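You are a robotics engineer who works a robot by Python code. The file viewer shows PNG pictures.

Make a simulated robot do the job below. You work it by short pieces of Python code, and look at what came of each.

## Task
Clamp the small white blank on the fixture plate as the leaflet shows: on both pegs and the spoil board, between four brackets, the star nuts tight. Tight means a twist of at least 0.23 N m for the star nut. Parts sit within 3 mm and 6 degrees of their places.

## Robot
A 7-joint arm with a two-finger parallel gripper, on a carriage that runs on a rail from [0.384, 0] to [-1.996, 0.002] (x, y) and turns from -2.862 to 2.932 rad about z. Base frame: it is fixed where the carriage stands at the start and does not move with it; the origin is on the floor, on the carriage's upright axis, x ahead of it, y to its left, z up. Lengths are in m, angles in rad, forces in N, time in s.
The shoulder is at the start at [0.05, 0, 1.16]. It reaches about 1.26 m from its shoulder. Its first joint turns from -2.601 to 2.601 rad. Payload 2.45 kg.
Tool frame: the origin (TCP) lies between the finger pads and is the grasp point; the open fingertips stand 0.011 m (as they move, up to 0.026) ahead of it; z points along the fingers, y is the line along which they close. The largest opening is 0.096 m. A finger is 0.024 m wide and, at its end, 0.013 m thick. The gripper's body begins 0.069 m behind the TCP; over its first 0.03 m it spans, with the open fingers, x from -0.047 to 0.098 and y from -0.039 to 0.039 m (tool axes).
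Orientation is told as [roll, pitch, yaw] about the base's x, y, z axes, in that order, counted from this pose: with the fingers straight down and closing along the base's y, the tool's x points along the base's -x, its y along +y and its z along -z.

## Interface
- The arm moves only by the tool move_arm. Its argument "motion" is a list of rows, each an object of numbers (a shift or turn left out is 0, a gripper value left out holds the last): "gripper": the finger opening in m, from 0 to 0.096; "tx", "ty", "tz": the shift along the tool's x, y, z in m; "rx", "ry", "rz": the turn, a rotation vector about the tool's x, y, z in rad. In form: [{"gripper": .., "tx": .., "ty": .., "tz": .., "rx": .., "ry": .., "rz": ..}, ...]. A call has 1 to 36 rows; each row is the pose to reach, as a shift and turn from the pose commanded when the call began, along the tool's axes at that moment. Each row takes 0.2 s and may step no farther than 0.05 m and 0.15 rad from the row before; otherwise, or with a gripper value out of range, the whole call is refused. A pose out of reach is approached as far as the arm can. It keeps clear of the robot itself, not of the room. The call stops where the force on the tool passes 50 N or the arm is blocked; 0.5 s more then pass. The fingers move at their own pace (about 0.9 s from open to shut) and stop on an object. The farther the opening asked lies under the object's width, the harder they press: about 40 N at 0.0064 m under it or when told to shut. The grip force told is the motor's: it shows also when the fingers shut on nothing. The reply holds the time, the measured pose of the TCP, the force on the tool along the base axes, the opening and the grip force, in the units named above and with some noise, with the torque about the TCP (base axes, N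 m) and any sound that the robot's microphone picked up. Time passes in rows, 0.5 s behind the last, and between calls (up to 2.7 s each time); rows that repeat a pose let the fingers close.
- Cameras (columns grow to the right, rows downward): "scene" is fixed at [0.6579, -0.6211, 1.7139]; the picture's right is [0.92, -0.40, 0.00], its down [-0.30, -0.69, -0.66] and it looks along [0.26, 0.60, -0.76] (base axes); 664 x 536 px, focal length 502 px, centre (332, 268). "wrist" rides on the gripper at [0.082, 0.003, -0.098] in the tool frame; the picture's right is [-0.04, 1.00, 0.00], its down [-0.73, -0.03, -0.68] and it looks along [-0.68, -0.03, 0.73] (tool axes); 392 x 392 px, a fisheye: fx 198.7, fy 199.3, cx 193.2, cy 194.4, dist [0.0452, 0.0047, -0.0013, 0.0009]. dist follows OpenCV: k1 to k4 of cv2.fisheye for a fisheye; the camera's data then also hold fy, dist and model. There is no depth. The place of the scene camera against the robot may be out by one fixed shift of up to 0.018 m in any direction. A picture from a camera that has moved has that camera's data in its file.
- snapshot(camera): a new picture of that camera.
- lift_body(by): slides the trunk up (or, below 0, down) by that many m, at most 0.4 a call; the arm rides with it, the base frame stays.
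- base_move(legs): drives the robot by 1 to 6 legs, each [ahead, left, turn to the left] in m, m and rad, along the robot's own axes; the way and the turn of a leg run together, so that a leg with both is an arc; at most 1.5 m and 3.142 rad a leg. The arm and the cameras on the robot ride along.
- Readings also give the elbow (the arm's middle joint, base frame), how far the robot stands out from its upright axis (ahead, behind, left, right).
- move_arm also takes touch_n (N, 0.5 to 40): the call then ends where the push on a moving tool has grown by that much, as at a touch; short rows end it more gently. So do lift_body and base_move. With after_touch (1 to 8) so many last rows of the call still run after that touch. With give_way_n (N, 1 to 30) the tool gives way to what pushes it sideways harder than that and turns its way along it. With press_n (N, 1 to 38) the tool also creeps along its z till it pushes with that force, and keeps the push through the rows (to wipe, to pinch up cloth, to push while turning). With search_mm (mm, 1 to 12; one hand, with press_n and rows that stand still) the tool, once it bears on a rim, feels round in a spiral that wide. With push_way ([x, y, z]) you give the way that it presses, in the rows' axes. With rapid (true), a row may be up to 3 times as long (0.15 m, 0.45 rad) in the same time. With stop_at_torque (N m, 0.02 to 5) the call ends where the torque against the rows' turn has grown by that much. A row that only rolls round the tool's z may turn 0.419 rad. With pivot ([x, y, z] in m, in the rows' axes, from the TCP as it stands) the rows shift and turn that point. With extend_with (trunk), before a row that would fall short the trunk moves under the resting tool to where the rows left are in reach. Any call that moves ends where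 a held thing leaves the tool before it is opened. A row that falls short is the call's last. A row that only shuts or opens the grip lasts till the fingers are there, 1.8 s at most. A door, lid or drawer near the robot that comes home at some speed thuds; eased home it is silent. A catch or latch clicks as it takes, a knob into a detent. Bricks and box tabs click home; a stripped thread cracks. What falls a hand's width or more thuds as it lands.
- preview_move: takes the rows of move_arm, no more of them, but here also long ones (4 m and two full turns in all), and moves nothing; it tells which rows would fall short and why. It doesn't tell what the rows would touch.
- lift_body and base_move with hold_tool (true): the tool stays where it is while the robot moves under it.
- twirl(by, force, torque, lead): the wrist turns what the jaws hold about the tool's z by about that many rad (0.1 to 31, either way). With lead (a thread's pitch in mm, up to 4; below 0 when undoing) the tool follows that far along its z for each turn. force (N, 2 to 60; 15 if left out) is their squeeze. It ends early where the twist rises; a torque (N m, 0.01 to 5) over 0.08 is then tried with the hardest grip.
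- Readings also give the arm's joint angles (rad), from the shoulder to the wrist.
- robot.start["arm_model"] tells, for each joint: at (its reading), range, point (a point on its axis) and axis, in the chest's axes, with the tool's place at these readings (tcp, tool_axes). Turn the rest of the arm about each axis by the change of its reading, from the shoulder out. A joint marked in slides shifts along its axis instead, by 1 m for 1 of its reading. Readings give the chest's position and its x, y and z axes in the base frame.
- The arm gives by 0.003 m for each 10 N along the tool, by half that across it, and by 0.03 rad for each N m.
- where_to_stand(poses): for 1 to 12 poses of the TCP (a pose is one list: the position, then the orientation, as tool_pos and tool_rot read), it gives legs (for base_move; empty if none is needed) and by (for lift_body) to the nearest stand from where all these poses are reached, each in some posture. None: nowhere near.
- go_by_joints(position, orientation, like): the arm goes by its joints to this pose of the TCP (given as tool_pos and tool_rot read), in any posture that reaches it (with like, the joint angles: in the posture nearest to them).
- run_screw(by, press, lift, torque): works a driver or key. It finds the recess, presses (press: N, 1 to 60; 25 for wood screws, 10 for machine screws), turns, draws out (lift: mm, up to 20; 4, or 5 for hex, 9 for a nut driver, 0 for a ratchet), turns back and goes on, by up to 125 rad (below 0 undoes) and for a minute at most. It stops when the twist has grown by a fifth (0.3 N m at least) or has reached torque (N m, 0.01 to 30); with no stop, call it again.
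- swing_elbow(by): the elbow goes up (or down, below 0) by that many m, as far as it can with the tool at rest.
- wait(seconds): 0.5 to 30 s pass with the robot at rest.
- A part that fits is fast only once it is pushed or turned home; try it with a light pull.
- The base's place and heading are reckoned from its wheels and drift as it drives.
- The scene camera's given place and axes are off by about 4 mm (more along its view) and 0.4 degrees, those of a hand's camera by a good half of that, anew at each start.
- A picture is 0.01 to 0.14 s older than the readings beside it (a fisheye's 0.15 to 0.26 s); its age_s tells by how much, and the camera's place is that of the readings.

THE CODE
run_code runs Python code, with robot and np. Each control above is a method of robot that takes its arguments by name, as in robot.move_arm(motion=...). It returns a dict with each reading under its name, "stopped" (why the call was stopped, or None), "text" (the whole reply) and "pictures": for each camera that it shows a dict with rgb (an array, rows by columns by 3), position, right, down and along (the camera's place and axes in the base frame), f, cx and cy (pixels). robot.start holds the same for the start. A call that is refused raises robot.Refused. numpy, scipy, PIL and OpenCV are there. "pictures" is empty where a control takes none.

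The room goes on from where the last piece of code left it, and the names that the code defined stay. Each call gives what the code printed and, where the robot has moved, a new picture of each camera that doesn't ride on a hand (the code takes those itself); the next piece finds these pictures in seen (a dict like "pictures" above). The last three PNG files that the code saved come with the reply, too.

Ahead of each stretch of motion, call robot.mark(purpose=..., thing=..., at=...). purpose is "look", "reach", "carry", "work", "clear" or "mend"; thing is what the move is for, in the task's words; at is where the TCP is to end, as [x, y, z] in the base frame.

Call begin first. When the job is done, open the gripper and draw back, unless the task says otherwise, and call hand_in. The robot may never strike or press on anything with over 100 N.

Request:
begin()

```text
The code runs in /workdir/runs/start0.
clock: 0.0
tool_pos: [0.6668, 0.6253, 1.1428]
tool_rot: [-0.001, 0.001, 0.001]
contact_force: [0.0, 0.4, 0.2]
moment: [0.0, -0.03, -0.03]
width: 0.096
gripper_force: 0.0
joint angles: [-0.794, 1.792, 0.183, 0.257, 0.0, -1.792, 0.794]
elbow: [0.5965, 0.5564, 1.3399]
trunk travel left (down, up): [-0.665, 0.045]
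robot x, y, heading: [-0.0016, -0.0003, 0.003]
stands out: [0.717, 2.207, 0.695, 0.218]
chest position: [-0.0003, 0.0007, 1.1612]
chest axes: [[1.0, 0.0, 0.0], [0.0, 1.0, 0.0], [0.0, 0.0, 1.0]]
at 0 s; pictures: scene
```

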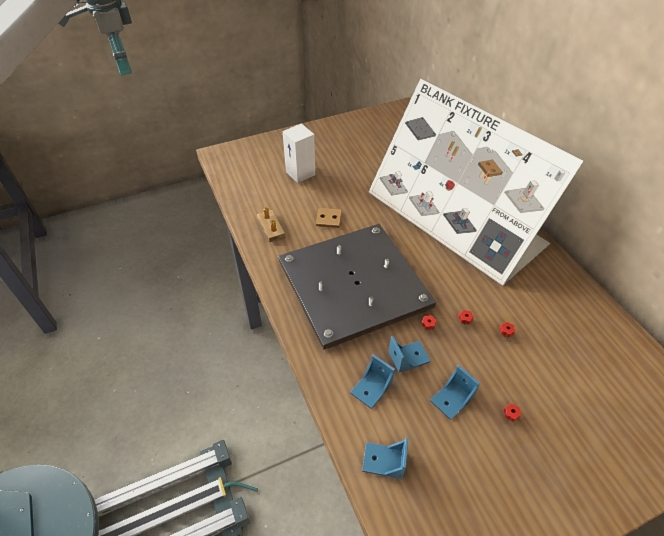

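```python
import numpy as np, cv2
from PIL import Image
print({k:(v if k not in('pictures',) else list(v)) for k,v in robot.start.items()})
s=robot.snapshot(camera='scene'); 
print(s.keys())
p=s['pictures']['scene']
print({k:v for k,v in p.items() if k!='rgb'})
im=Image.fromarray(p['rgb'])
im.crop((360,70,600,300)).resize((1200,1150),Image.LANCZOS).save('leaf.png')
im.crop((240,110,540,490)).resize((1050,1330),Image.LANCZOS).save('parts.png')
w=robot.snapshot(camera='wrist')['pictures']['wrist']
print({k:v for k,v in w.items() if k!='rgb'})
Image.fromarray(w['rgb']).resize((784,784),Image.LANCZOS).save('w.png')
```

```text
{'stopped': None, 'text': 'clock: 0.0\ntool_pos: [0.6668, 0.6253, 1.1428]\ntool_rot: [-0.001, 0.001, 0.001]\ncontact_force: [0.0, 0.4, 0.2]\nmoment: [0.0, -0.03, -0.03]\nwidth: 0.096\ngripper_force: 0.0\njoint angles: [-0.794, 1.792, 0.183, 0.257, 0.0, -1.792, 0.794]\nelbow: [0.5965, 0.5564, 1.3399]\ntrunk travel left (down, up): [-0.665, 0.045]\nrobot x, y, heading: [-0.0016, -0.0003, 0.003]\nstands out: [0.717, 2.207, 0.695, 0.218]\nchest position: [-0.0003, 0.0007, 1.1612]\nchest axes: [[1.0, 0.0, 0.0], [0.0, 1.0, 0.0], [0.0, 0.0, 1.0]]', 'clock': 0.0, 'tool_pos': [0.6668, 0.6253, 1.1428], 'tool_rot': [-0.001, 0.001, 0.001], 'contact_force': [0.0, 0.4, 0.2], 'moment': [0.0, -0.03, -0.03], 'width': 0.096, 'gripper_force': 0.0, 'joint angles': [-0.794, 1.792, 0.183, 0.257, 0.0, -1.792, 0.794], 'elbow': [0.5965, 0.5564, 1.3399], 'trunk travel left (down, up)': [-0.665, 0.045], 'robot x, y, heading': [-0.0016, -0.0003, 0.003], 'stands out': [0.717, 2.207, 0.695, 0.218], 'chest position': [-0.0003, 0.0007, 1.1612], 'chest axes': [[1.0, 0.0, 0.0], [0.0, 1.0, 0.0], [0.0, 0.0, 1.0]], 'pictures': ['scene', 'wrist'], 'arm_model': {'at': [-0.79412, 1.79298, 0.18239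, 0.25726, 0.0, -1.79298, 0.79412], 'range': [[-2.56563, 2.56563], [0.66323, 2.40855], [0.0, 0.29671], [0.0, 0.29671], [-2.86234, 2.86234], [-2.00713, 2.00713], [-3.00197, 3.00197]], 'point': [[0.05, 0.0, -0.13], [0.05, 0.0, 0.0], [0.4072, 0.3635, 0.1151], [0.5967, 0.5563, 0.1762], [0.5967, 0.5563, 0.1762], [0.6651, 0.6259, 0.1982], [0.6651, 0.6259, 0.1332]], 'axis': [[0.0, 0.0, -1.0], [0.7132, -0.7009, 0.0], [0.6837, 0.6957, 0.2204], [0.6837, 0.6957, 0.2204], [0.6837, 0.6957, 0.2204], [0.7132, -0.7009, 0.0], [0.0, 0.0, -1.0]], 'slides': [False, False, True, True, False, False, False], 'tcp': [0.6651, 0.6259, -0.0184], 'tool_axes': [[-1.0, 0.0, 0.0], [0.0, 1.0, 0.0], [0.0, 0.0, -1.0]]}}
dict_keys(['stopped', 'text', 'taken', 'pictures'])
{'position': array([ 0.6579, -0.6211,  1.7139]), 'right': array([ 0.9152, -0.403 ,  0.    ]), 'down': array([-0.3043, -0.691 , -0.6557]), 'along': array([ 0.2642,  0.6001, -0.755 ]), 'f': 501.7, 'cx': 332.0, 'cy': 268.0, 'age_s': 0.034}
{'position': array([0.5825, 0.6291, 1.2396]), 'right': array([3.990e-02, 9.992e-01, 1.000e-04]), 'down': array([ 0.7334, -0.0293,  0.6792]), 'along': array([ 0.6787, -0.027 , -0.7339]), 'f': 198.7, 'cx': 193.2, 'cy': 194.4, 'fy': 199.3, 'dist': array([ 0.0452,  0.0047, -0.0013,  0.0009]), 'model': 'fisheye', 'age_s': 0.191}
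at 0 s; pictures: leaf.png, parts.png, w.png
```

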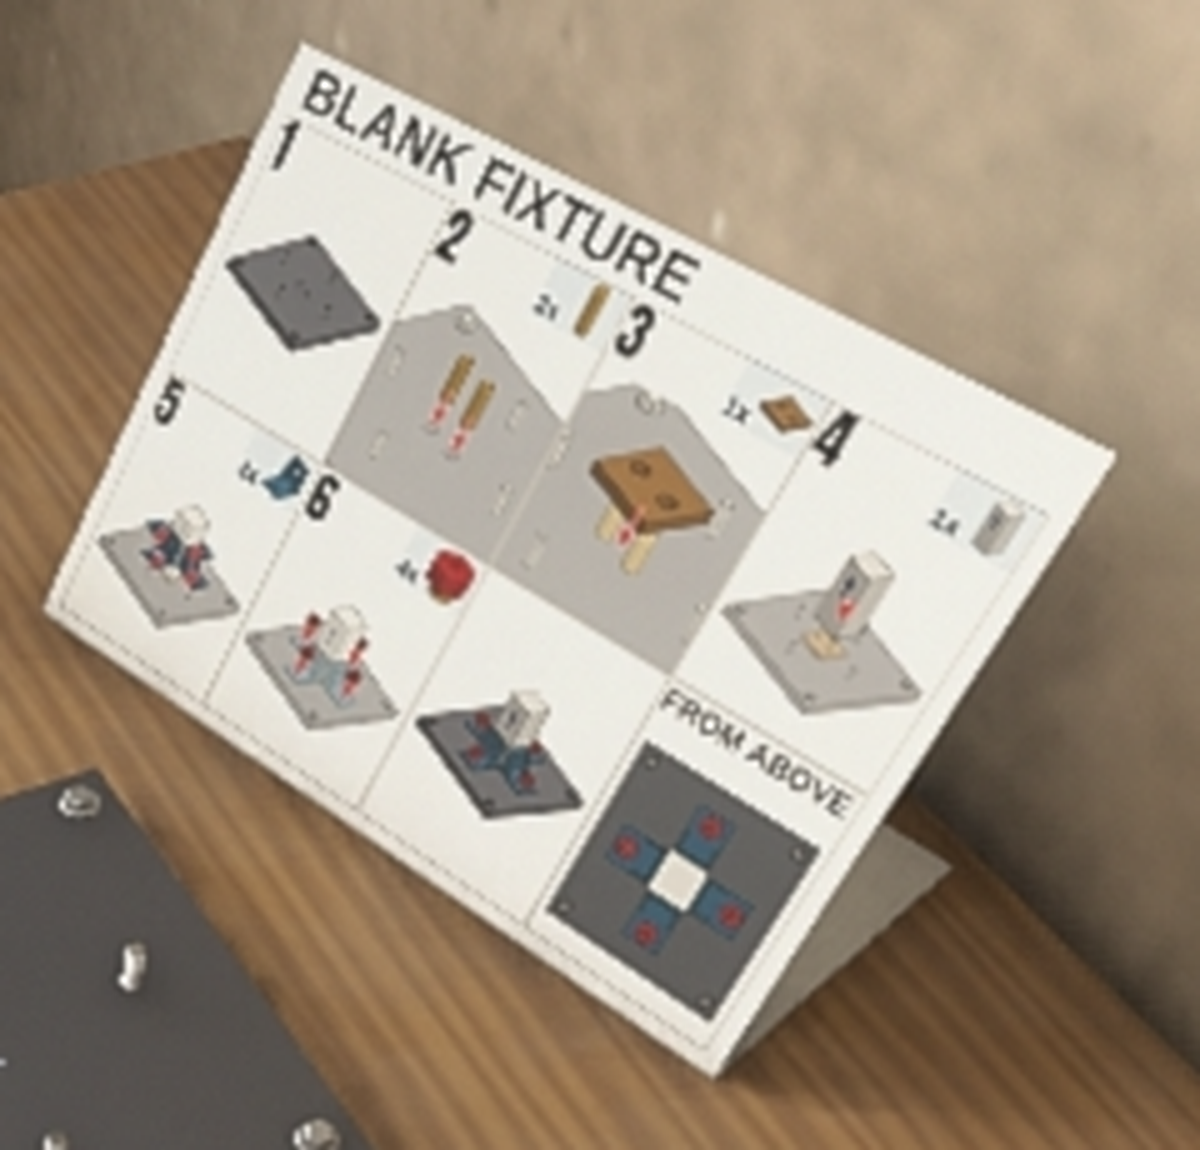

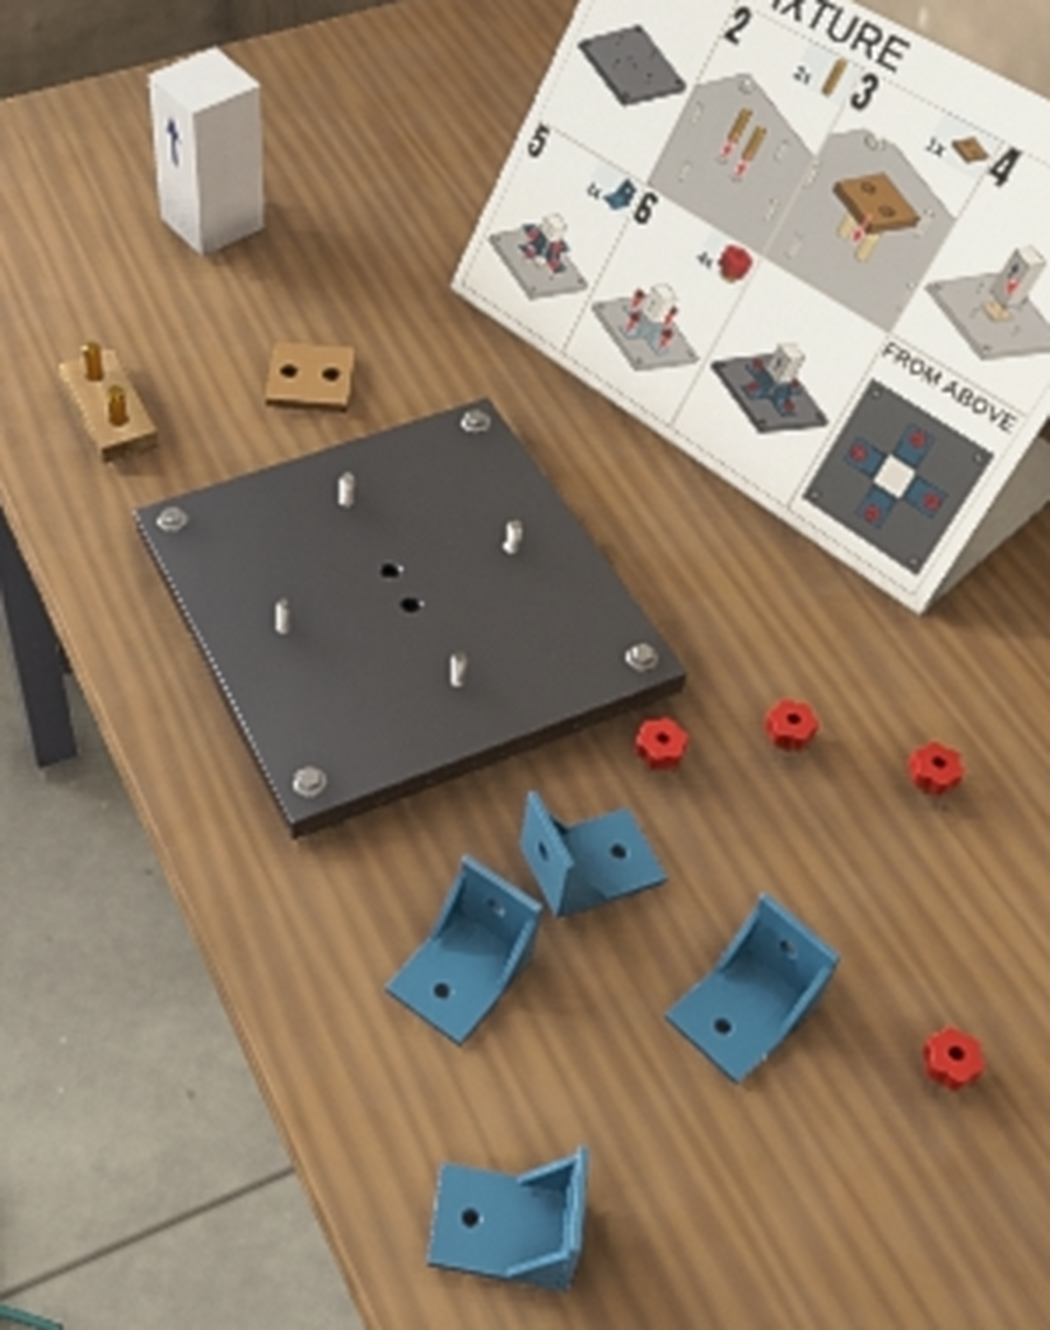

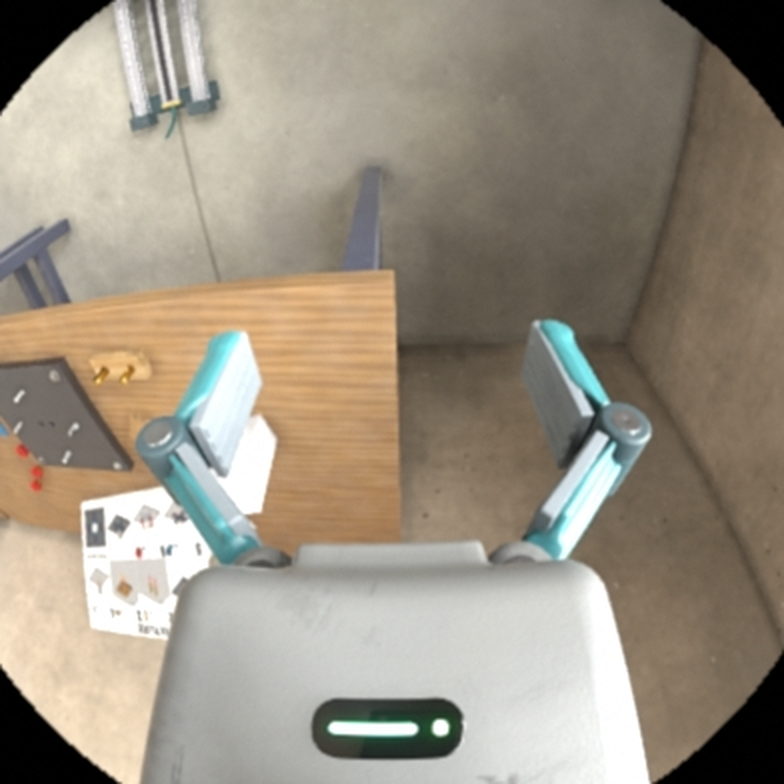

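```python
import time
from scipy.spatial.transform import Rotation as Rot
def grab(cam,n=6):
    acc=None;ps=[]
    for i in range(n):
        p=robot.snapshot(camera=cam)['pictures'][cam]
        acc=p['rgb'].astype(float) if acc is None else acc+p['rgb']
        ps.append(p)
    q=dict(p); q['rgb']=np.clip(acc/n+.5,0,255).astype(np.uint8); q['rgbf']=acc/n
    for k in ('position','right','down','along'):
        q[k]=np.mean([x[k] for x in ps],0)
    return q
def ray(p,u,v):
    if p.get('model')=='fisheye':
        x=(u-p['cx'])/p['f']; y=(v-p['cy'])/p['fy']; rd=np.hypot(x,y); th=rd; k=p['dist']
        for _ in range(20):
            th=rd/(1+k[0]*th**2+k[1]*th**4+k[2]*th**6+k[3]*th**8)
        d=np.array([np.sin(th)*x/max(rd,1e-9),np.sin(th)*y/max(rd,1e-9),np.cos(th)])
    else:
        d=np.array([(u-p['cx'])/p['f'],(v-p['cy'])/p['f'],1.])
    d=d[0]*np.array(p['right'])+d[1]*np.array(p['down'])+d[2]*np.array(p['along'])
    return d/np.linalg.norm(d)
def proj(p,P):
    P=np.atleast_2d(P)-np.array(p['position'])
    x=P@np.array(p['right']);y=P@np.array(p['down']);z=P@np.array(p['along'])
    if p.get('model')=='fisheye':
        r=np.hypot(x,y);th=np.arctan2(r,z);k=p['dist']
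        rd=th*(1+k[0]*th**2+k[1]*th**4+k[2]*th**6+k[3]*th**8)
        return np.stack([p['cx']+p['f']*rd*x/np.maximum(r,1e-9),p['cy']+p['fy']*rd*y/np.maximum(r,1e-9)],1)
    return np.stack([p['cx']+p['f']*x/z,p['cy']+p['f']*y/z],1)
def onz(p,u,v,z):
    d=ray(p,u,v);o=np.array(p['position']);return o+d*(z-o[2])/d[2]
def tri(obs):
    A=np.zeros((3,3));b=np.zeros(3)
    for p,u,v in obs:
        d=ray(p,u,v);M=np.eye(3)-np.outer(d,d);A+=M;b+=M@np.array(p['position'])
    X=np.linalg.solve(A,b)
    return X,[np.round(proj(p,X)[0]-[u,v],1) for p,u,v in obs]
def crop(p,box,sc,name,pts=None,grid=10,gamma=1.0):
    x0,y0,x1,y1=box
    a=p['rgb']
    if gamma!=1: a=(255*(a/255.)**gamma).astype(np.uint8)
    im=np.array(Image.fromarray(a).crop(box).resize(((x1-x0)*sc,(y1-y0)*sc),Image.BICUBIC))
    if grid:
        for x in range((x0//grid+1)*grid,x1,grid):
            X=int((x-x0+.5)*sc); cv2.line(im,(X,0),(X,8),(255,255,0),1); cv2.putText(im,str(x),(X-12,22),0,0.4,(255,255,0),1)
        for y in range((y0//grid+1)*grid,y1,grid):
            Y=int((y-y0+.5)*sc); cv2.line(im,(0,Y),(8,Y),(255,255,0),1); cv2.putText(im,str(y),(10,Y+4),0,0.4,(255,255,0),1)
    if pts is not None:
        for u,v in pts:
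            cv2.circle(im,(int((u-x0+.5)*sc),int((v-y0+.5)*sc)),1,(0,255,0),-1)
    Image.fromarray(im).save(name)
t=time.time()
S0=grab('scene',16); W0=grab('wrist',12)
print(time.time()-t, robot.snapshot(camera='scene')['text'])
src=np.float32([[420.3,78.3],[582.7,160.7],[503.3,285.3],[368.6,191.2]])
dst=np.float32([[0,0],[1400,0],[1400,990],[0,990]])
Image.fromarray(cv2.warpPerspective(S0['rgb'],cv2.getPerspectiveTransform(src,dst),(1400,990),flags=cv2.INTER_LANCZOS4)).save('leaf.png')
crop(S0,(245,115,445,355),6,'a.png')
crop(W0,(0,120,210,330),6,'b.png')
```

```text
11.197663307189941 taken
at 0 s; pictures: leaf.png, a.png, b.png
```

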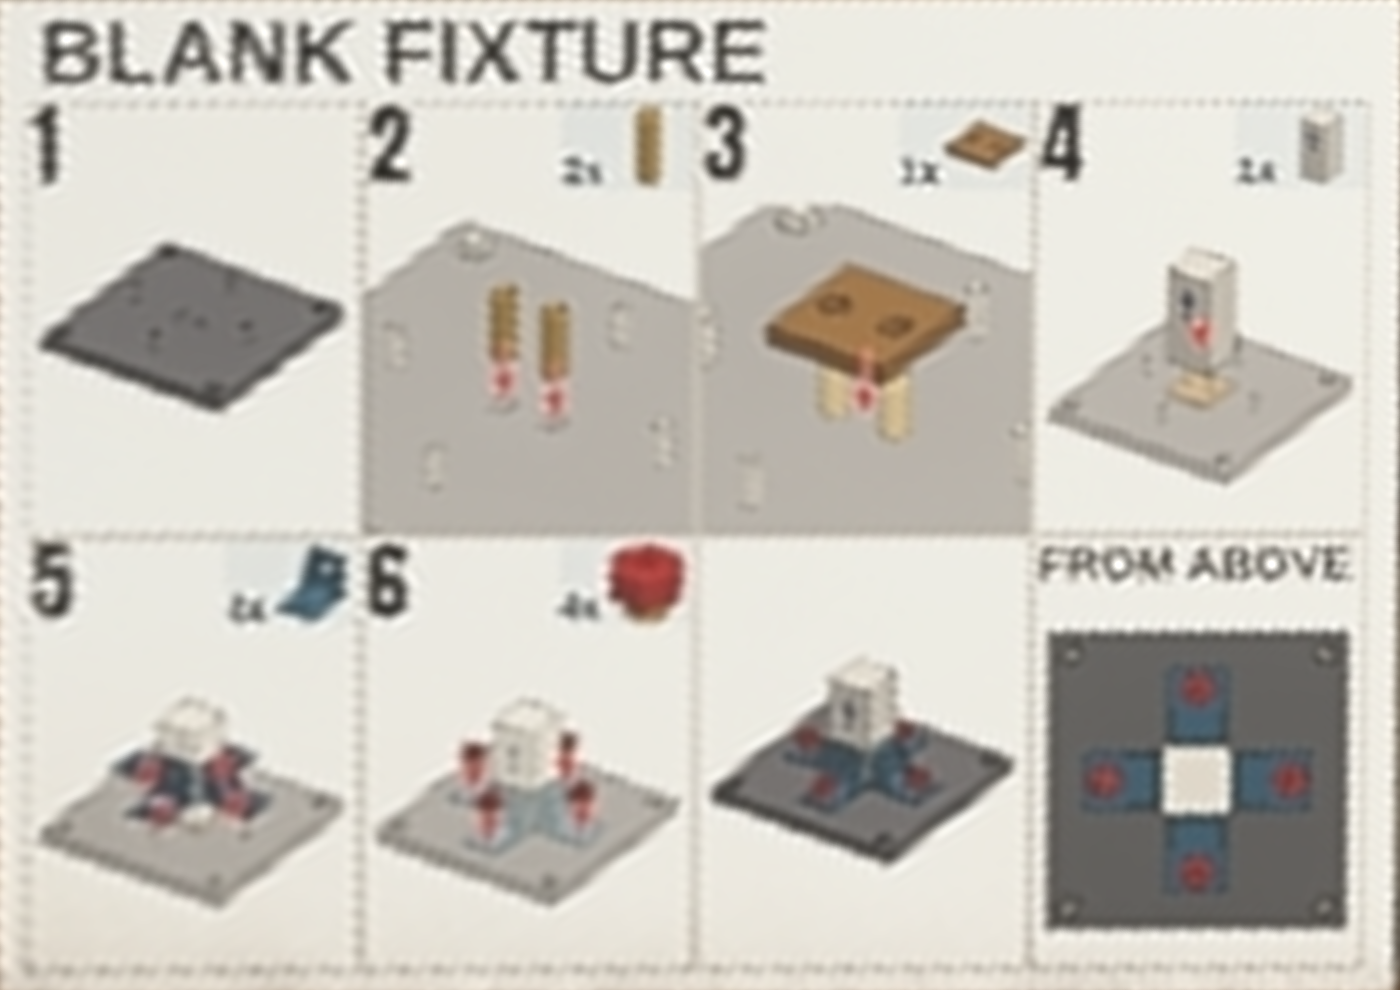

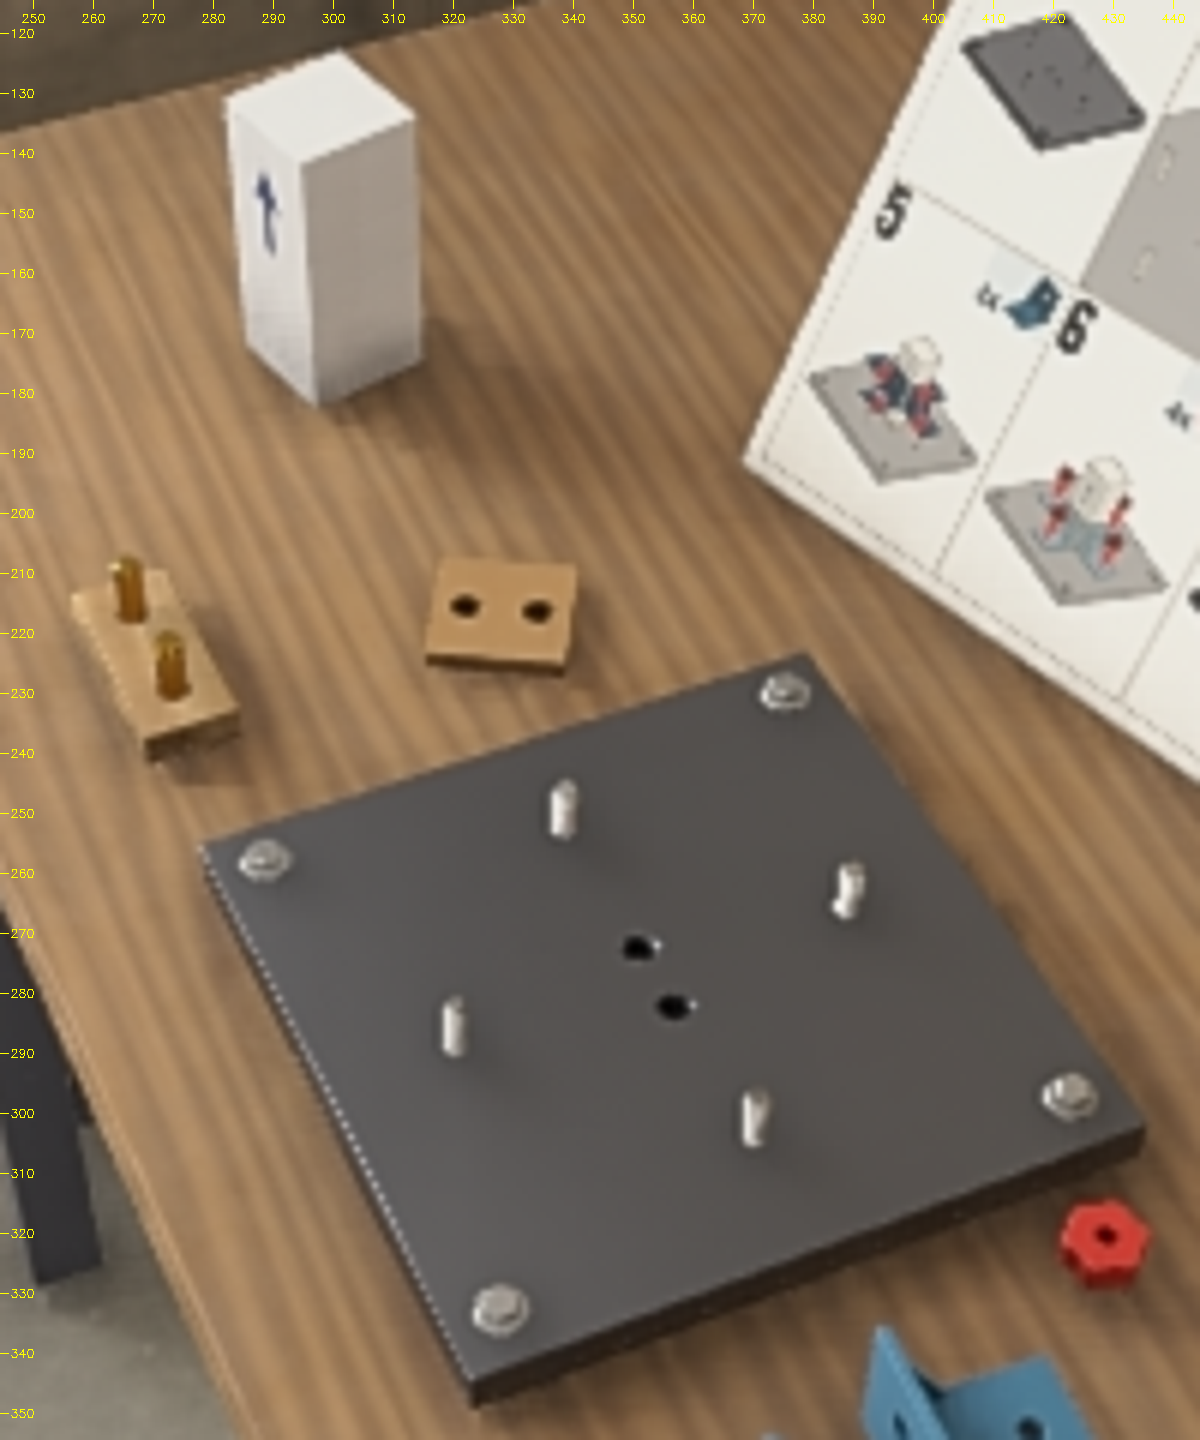

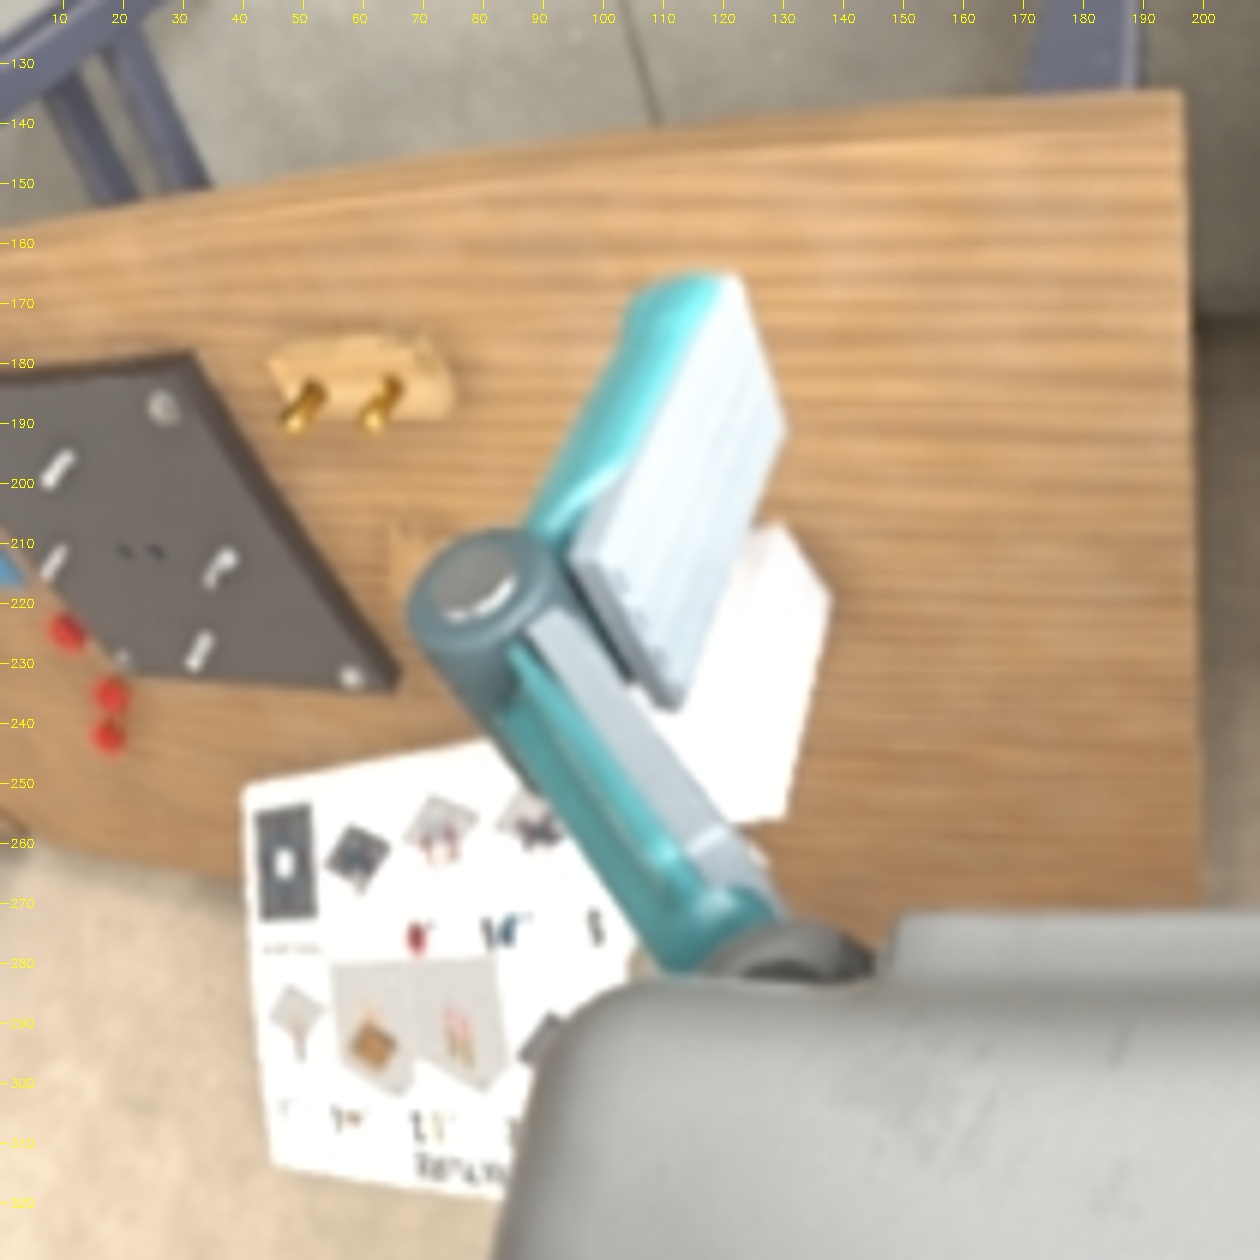

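```python
def A(x,y): return (245+x/6-.5,115+y/6-.5)
def B(x,y): return (0+x/6-.5,120+y/6-.5)
prs={'tablecorner':((197,149.5),B(1182,91)),
'boltNL':(A(265,858),B(162,408)),'boltFL':(A(785,690),B(352,677)),'boltFR':(A(1070,1094),B(121,658)),
'holeL':(A(638,948),B(156,552)),'holeR':(A(674,1007),B(125,551)),
'peg1top':(A(128,567),B(372,422)),'peg2top':(A(170,641),B(292,424)),
'studL_top':(A(565,789),B(211,579)),'studN_top':(A(454,1005),B(50,482)),'studF_top':(A(851,870),B(193,665)),
'nut1':(A(1105,1236),B(66,634)),'leafcorner':((503.3,285.3),B(242,789)),'leaftop':((582.7,160.7),B(273,1165)),
'cornerFL':(A(806,652),B(390,693))}
for k,(a,b) in prs.items():
    X,e=tri([(S0,*a),(W0,*b)]);print(k,X.round(4),e)
crop(S0,(340,300,540,490),6,'a.png')
```

```text
tablecorner [0.7798 0.6303 0.8478] [array([-2.1,  1.9]), array([0.9, 3.6])]
boltNL [0.8728 0.1124 0.8755] [array([-0.6,  0.5]), array([0.2, 0.5])]
boltFL [1.0911 0.1118 0.8765] [array([-0.6,  0.8]), array([0.2, 0.6])]
boltFR [ 1.0897 -0.1083  0.8764] [array([-1.1,  1.4]), array([0.3, 0.8])]
holeL [0.9828 0.0174 0.8729] [array([-0.6,  0.7]), array([0.2, 0.5])]
holeR [ 0.9829 -0.0129  0.8724] [array([-0.7,  0.7]), array([0.2, 0.5])]
peg1top [0.8737 0.267  0.8934] [array([-0.4,  0.4]), array([0.2, 0.4])]
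peg2top [0.8736 0.2185 0.8938] [array([-0.7,  0.7]), array([0.3, 0.8])]
studL_top [0.9822 0.0825 0.8942] [array([-0.8,  0.9]), array([0.3, 0.7])]
studN_top [0.9042 0.0037 0.8942] [array([-0.7,  0.6]), array([0.2, 0.5])]
studF_top [1.0618 0.0031 0.8953] [array([-0.4,  0.5]), array([0.1, 0.4])]
nut1 [ 1.073  -0.1619  0.8708] [array([-1. ,  1.1]), array([0.2, 0.7])]
leafcorner [ 1.2775 -0.1407  0.8603] [array([-0.4,  0.6]), array([0.1, 0.3])]
leaftop [ 1.4178 -0.0932  1.1199] [array([-0.,  0.]), array([0., 0.])]
cornerFL [1.1098 0.1298 0.8738] [array([-0.6,  0.9]), array([0.2, 0.6])]
at 0 s; pictures: a.png
```

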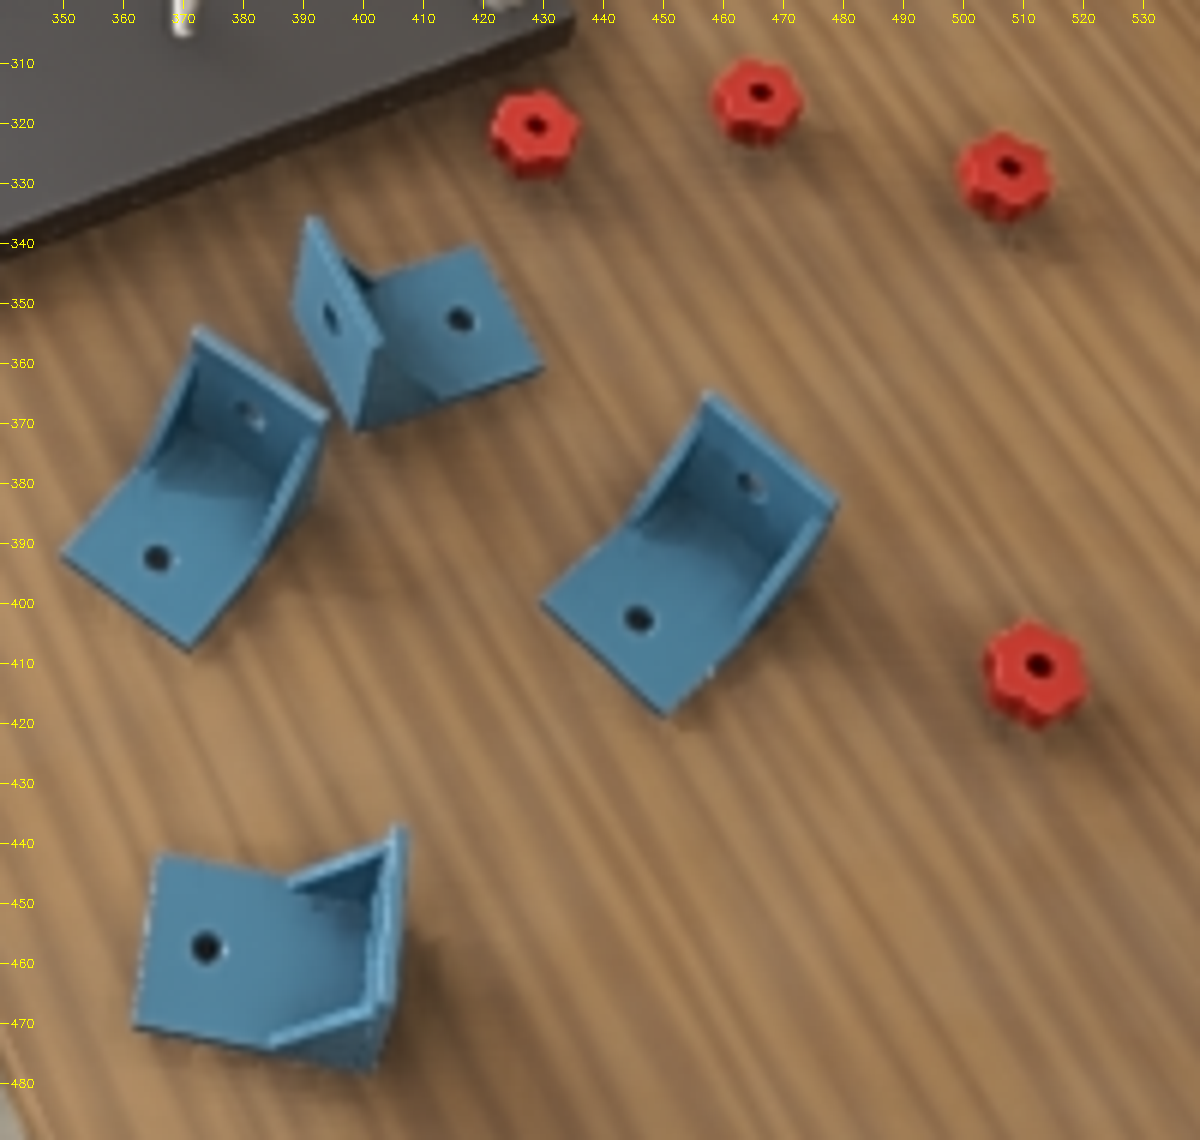

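```python
np.set_printoptions(precision=4,suppress=True,linewidth=150)
zt=0.857
bot=[onz(S0,*A(*q),zt) for q in [(248,345),(319,408),(423,358)]]
print('blank bottom',bot,np.linalg.norm(bot[0]-bot[1]),np.linalg.norm(bot[2]-bot[1]))
def height(p,uv,xy):
    d=ray(p,*uv);o=p['position'];t=((np.array(xy[:2])-o[:2])@d[:2])/(d[:2]@d[:2]);return o+t*d
for b,q in zip(bot,[(226,98),(302,165),(415,118)]): print(height(S0,A(*q),b))
print('board',[onz(S0,*A(*q),zt+.008) for q in [(440,556),(578,564),(566,664),(426,654),(465,606),(538,611)]])
print('plate',[onz(S0,*A(*q),.8725) for q in [(200,845),(806,652),(1145,1122),(474,1380)]])
c=onz(S0,*A(474,1380),.8725);print(height(S0,A(474,1408),c))
print('studs',[onz(S0,*A(*q),.8725) for q in [(563,829),(454,1047),(845,909),(753,1137)]])
print('holder',[onz(S0,*A(*q),zt+.014) for q in [(70,597),(163,570),(240,708),(146,738)]])
def C(x,y): return (340+x/6-.5,300+y/6-.5)
for nm,pts in {'b1':[(474,244),(545,367),(460,320)],'b2':[(61,553),(189,649),(157,558)],'b3':[(540,600),(665,714),(639,619)],'b4':[(158,853),(133,1025),(206,947)]}.items():
    q=[onz(S0,*C(*a),zt+.005) for a in pts];print(nm,q,np.linalg.norm(q[0]-q[1]),np.degrees(np.arctan2(*((q[1]-q[0])[1::-1]))))
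b=onz(S0,*C(374,1073),zt);print(b,height(S0,C(392,1000),b))
b=onz(S0,*C(357,433),zt);print(b,height(S0,C(372,345),b))
print('nuts',[onz(S0,*C(*q),zt+.018) for q in [(536,125),(761,92),(1009,166),(1039,665)]])
print(onz(S0,368.6,191.2,zt))
crop(S0,(30,0,170,90),8,'a.png')
crop(W0,(40,130,350,340),4,'b.png')
```

```text
blank bottom [array([0.9821, 0.4262, 0.857 ]), array([0.9955, 0.3719, 0.857 ]), array([1.051 , 0.3857, 0.857 ])] 0.05588906820539571 0.05719735655265886
[0.9819 0.4263 0.9866]
[0.9951 0.3721 0.9842]
[1.0509 0.3858 0.9831]
board [array([1.0038, 0.2526, 0.865 ]), array([1.0545, 0.2249, 0.865 ]), array([1.0254, 0.1727, 0.865 ]), array([0.976 , 0.2008, 0.865 ]), array([1.0015, 0.2204, 0.865 ]), array([1.0277, 0.2056, 0.865 ])]
plate [array([0.8551, 0.1321, 0.8725]), array([1.1132, 0.1331, 0.8725]), array([ 1.1133, -0.125 ,  0.8725]), array([ 0.857 , -0.1275,  0.8725])]
[ 0.8568 -0.1274  0.8554]
studs [array([0.9842, 0.0843, 0.8725]), array([0.9051, 0.0033, 0.8725]), array([1.0635, 0.0052, 0.8725]), array([ 0.9849, -0.0756,  0.8725])]
holder [array([0.8532, 0.2846, 0.871 ]), array([0.8935, 0.2846, 0.871 ]), array([0.8947, 0.1963, 0.871 ]), array([0.8553, 0.1955, 0.871 ])]
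b1 [array([ 1.0373, -0.1886,  0.862 ]), array([ 1.0346, -0.2385,  0.862 ]), array([ 1.0183, -0.2122,  0.862 ])] 0.04999784109566505 -93.09819787239542
b2 [array([ 0.8637, -0.2349,  0.862 ]), array([ 0.8856, -0.2791,  0.862 ]), array([ 0.8901, -0.2483,  0.862 ])] 0.04936067153024863 -63.59231747688905
b3 [array([ 0.9909, -0.308 ,  0.862 ]), array([ 1.0059, -0.3546,  0.862 ]), array([ 1.0152, -0.3255,  0.862 ])] 0.04893499202746253 -72.13205582425095
b4 [array([ 0.8493, -0.3316,  0.862 ]), array([ 0.8213, -0.3724,  0.862 ]), array([ 0.8497, -0.3613,  0.862 ])] 0.04946652234638807 -124.35441590047851
[ 0.8776 -0.4095  0.857 ] [ 0.8768 -0.4087  0.9123]
[ 0.9692 -0.2328  0.857 ] [ 0.9686 -0.2323  0.9106]
nuts [array([ 1.0747, -0.1624,  0.875 ]), array([ 1.1521, -0.1815,  0.875 ]), array([ 1.211 , -0.2406,  0.875 ]), array([ 1.1103, -0.3903,  0.875 ])]
[1.1521 0.2644 0.857 ]
at 0 s; pictures: a.png, b.png
```

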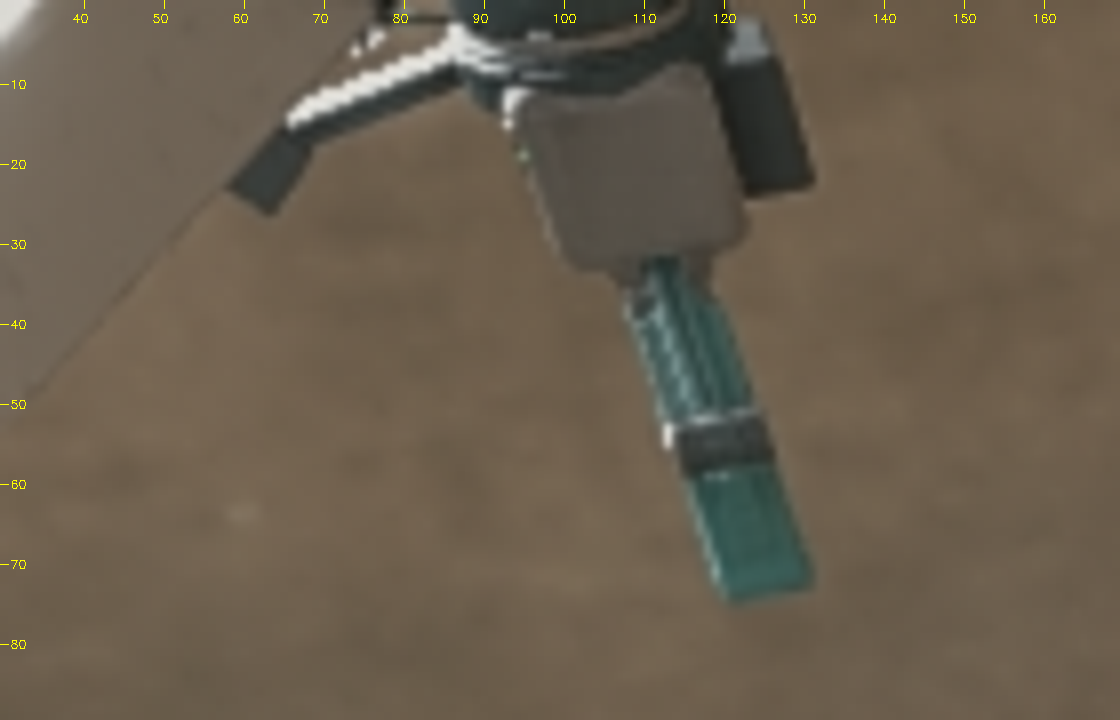

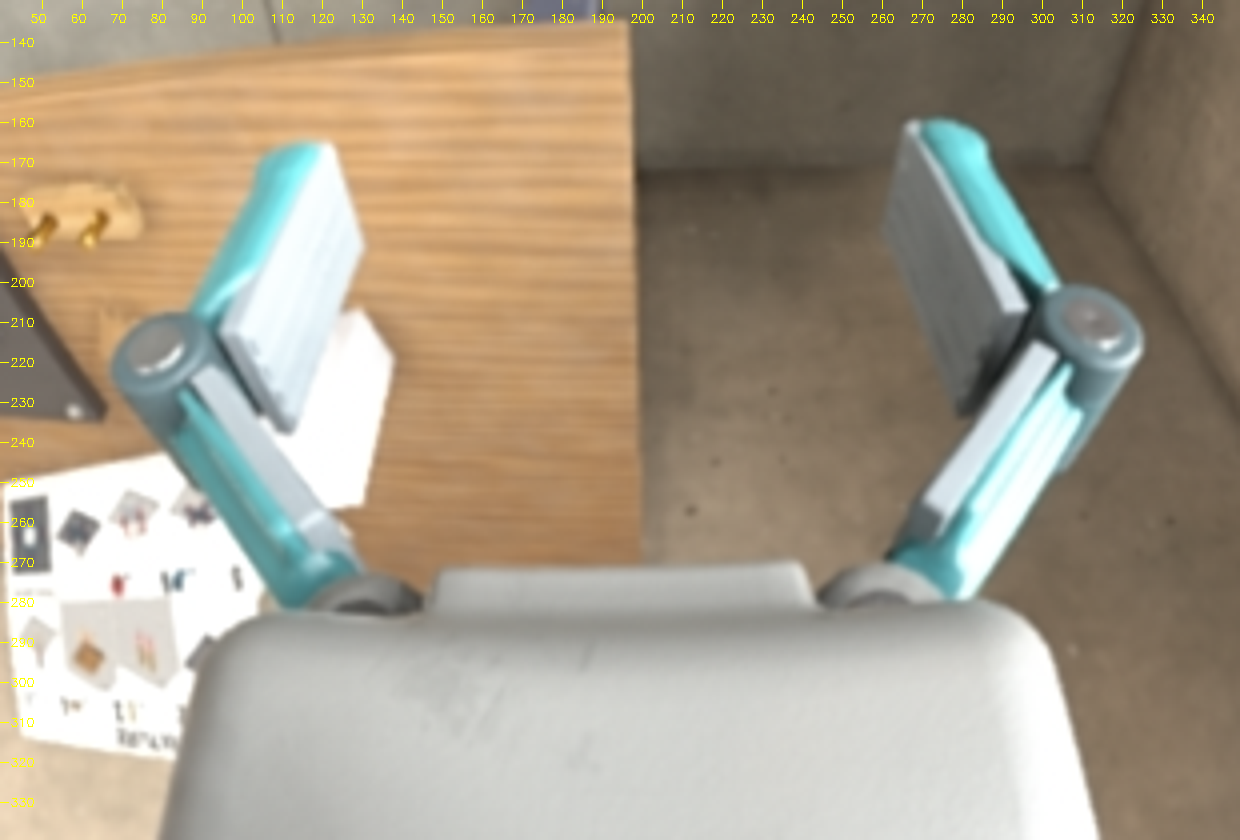

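```python
for i in range(4):
    s=robot.snapshot(camera='wrist');p=s['pictures']['wrist'];print(p['position'],p['right'],p['along'],s['taken'])
Rd=np.diag([-1.,1,-1])
tcp0=np.array([0.6651,0.6259,1.1416])
def totool(p,pos,R):
    q=dict(p);q['position']=R.T@(p['position']-pos)
    for k in('right','down','along'):q[k]=R.T@p[k]
    return q
Wt=totool(W0,tcp0,Rd);print(Wt['position'],Wt['right'],Wt['down'],Wt['along'])
def D(x,y): return (40+x/4-.5,130+y/4-.5)
def ony(p,u,v,y):
    d=ray(p,u,v);o=np.array(p['position']);return o+d*(y-o[1])/d[1]
for q in [(328,143),(365,246),(292,432),(236,337)]: print('L',ony(Wt,*D(*q),-.048))
for q in [(908,124),(883,225),(960,416),(1008,312)]: print('R',ony(Wt,*D(*q),.048))
# gripper outline in the scene camera
St=totool(S0,tcp0,Rd)
def E(x,y): return (30+x/8-.5,y/8-.5)
for nm,q,y in [('tip',(725,603),-.055),('tip',(815,588),-.055),('body',(565,268),-.039),('body',(750,240),-.039),('bodytop',(515,100),-.039),('box',(748,198),-.015),('box',(817,185),-.015),('box',(778,55),-.015),('cam',(228,187),-.012),('cam',(272,215),-.012),('cam',(312,155),-.012)]:
    print(nm,ony(St,*E(*q),y))
print(robot.where_to_stand(poses=[[1.211,-0.24,0.885,0,0,0],[0.85,-0.36,0.89,0,0,0],[0.874,0.267,0.9,0,0,-1.57]]))
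crop(W0,(85,150,145,245),12,'a.png');crop(W0,(250,150,310,245),12,'b.png')
```

```text
[0.5825 0.6291 1.2396] [0.0399 0.9992 0.0001] [ 0.6787 -0.027  -0.7339] 
[0.5825 0.6291 1.2396] [0.0399 0.9992 0.0001] [ 0.6787 -0.027  -0.7339] 
[0.5825 0.6291 1.2396] [0.0399 0.9992 0.0001] [ 0.6787 -0.027  -0.7339] 
[0.5825 0.6291 1.2396] [0.0399 0.9992 0.0001] [ 0.6787 -0.027  -0.7339] 
[ 0.0826  0.0032 -0.098 ] [-0.0399  0.9992 -0.0001] [-0.7334 -0.0293 -0.6792] [-0.6787 -0.027   0.7339]
L [ 0.0119 -0.048   0.0093]
L [-0.013  -0.048   0.0112]
L [-0.0086 -0.048  -0.0346]
L [ 0.0131 -0.048  -0.0353]
R [0.0135 0.048  0.0069]
R [-0.0089  0.048   0.008 ]
R [-0.0058  0.048  -0.0366]
R [ 0.0157  0.048  -0.037 ]
tip [ 0.0131 -0.055   0.0058]
tip [-0.0119 -0.055   0.0066]
body [ 0.0249 -0.039  -0.0849]
body [-0.0237 -0.039  -0.0838]
bodytop [ 0.0229 -0.039  -0.1283]
box [-0.0272 -0.015  -0.0851]
box [-0.0461 -0.015  -0.0854]
box [-0.0459 -0.015  -0.1201]
cam [ 0.0999 -0.012  -0.1087]
cam [ 0.0922 -0.012  -0.1   ]
cam [ 0.0771 -0.012  -0.1131]
{'stopped': None, 'text': 'legs: [[0.376, -0.0004, 0.0]]\nby: 0.0', 'legs': [[0.376, -0.0004, 0.0]], 'by': 0.0, 'pictures': {}}
at 0 s; pictures: scene, a.png, b.png
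```

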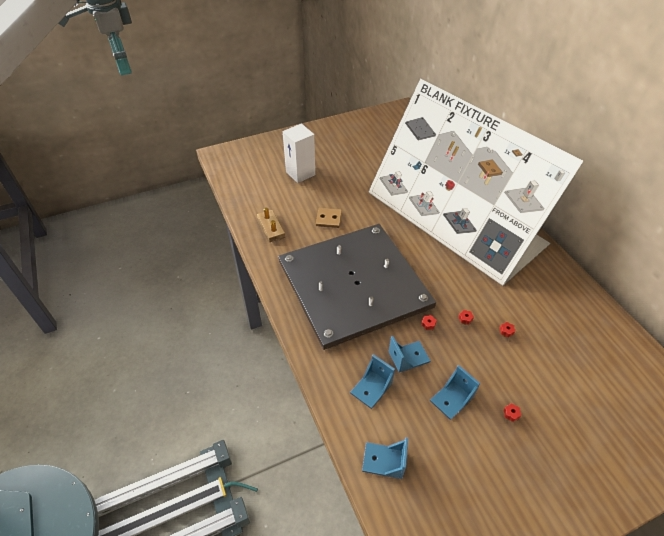

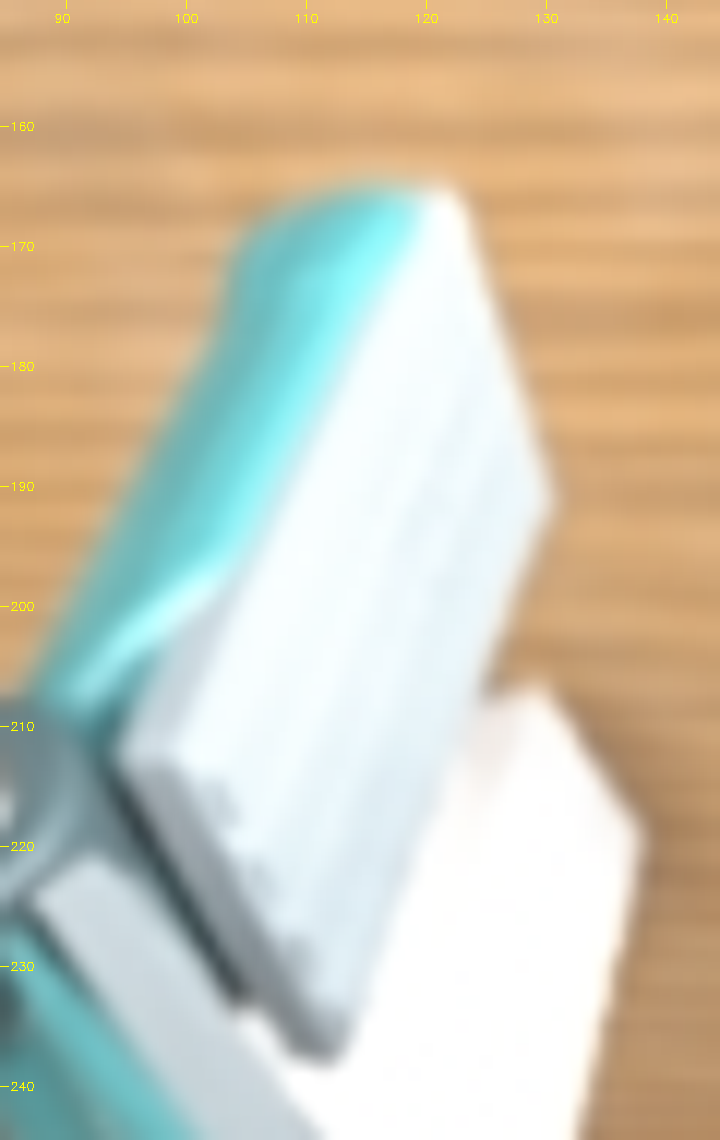

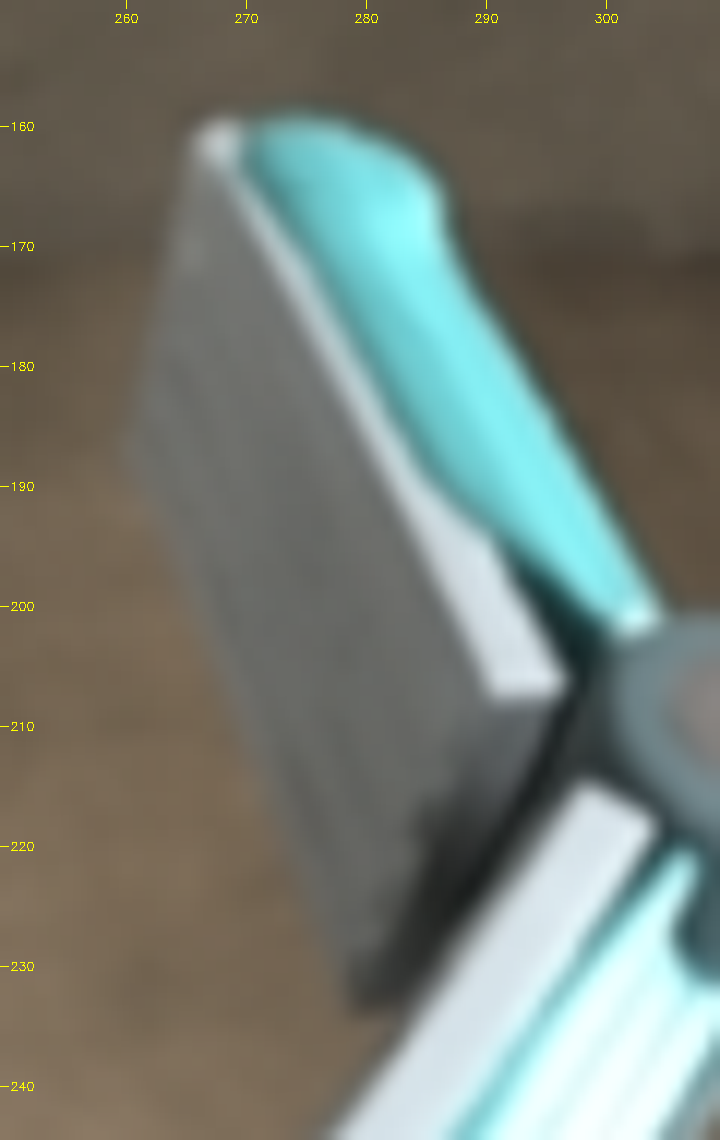

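```python
CP=Wt['position'].copy()
def orth(M):
    U,_,V=np.linalg.svd(M);return U@V
CR=orth(np.stack([Wt['right'],Wt['down'],Wt['along']],1))
def pose_of(p):
    R=orth(np.stack([p['right'],p['down'],p['along']],1))@CR.T
    return np.array(p['position'])-R@CP,R
def pose(): return pose_of(robot.snapshot(camera='wrist')['pictures']['wrist'])
def RY(yaw,tilt=0):
    # tilt>0: body leans toward the camera side (tool +x)
    return Rot.from_euler('z',yaw,degrees=True).as_matrix()@Rd@Rot.from_euler('y',-tilt,degrees=True).as_matrix()
def rpy(R): return Rot.from_matrix(R@Rd.T).as_euler('xyz',degrees=True)
def row(p0,R0,p,R,g=None):
    t=R0.T@(np.array(p)-p0);r=Rot.from_matrix(R0.T@R).as_rotvec()
    d=dict(tx=t[0],ty=t[1],tz=t[2],rx=r[0],ry=r[1],rz=r[2])
    if g is not None:d['gripper']=g
    return {k:float(v) for k,v in d.items()}
print(-RY(0,25)[:,2],RY(0,25)[:,0])
p0,R0=pose();print(p0,rpy(R0))
for nm,p,R in [('nut3',[1.211,-.24,.885],RY(0)),('near',[.93,0,.91],RY(0,22)),('peg',[.874,.218,.905],RY(-90)),('far',[1.04,0,.91],RY(0,-20)),('b4',[.87,-.375,.89],RY(-34,22)),('nearhigh',[.9,0,1.05],RY(0,22))]:
    print(nm,robot.preview_move(motion=[row(p0,R0,np.array(p)-[.25,0,0],R)])['text'])
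```

```text
[-0.4226 -0.      0.9063] [-0.9063  0.     -0.4226]
[0.6651 0.6259 1.1416] [ 0.  0. -0.]
nut3 every row is in reach
near every row is in reach
peg every row is in reach
far every row is in reach
b4 every row is in reach
nearhigh every row is in reach
at 0 s; pictures: scene
```

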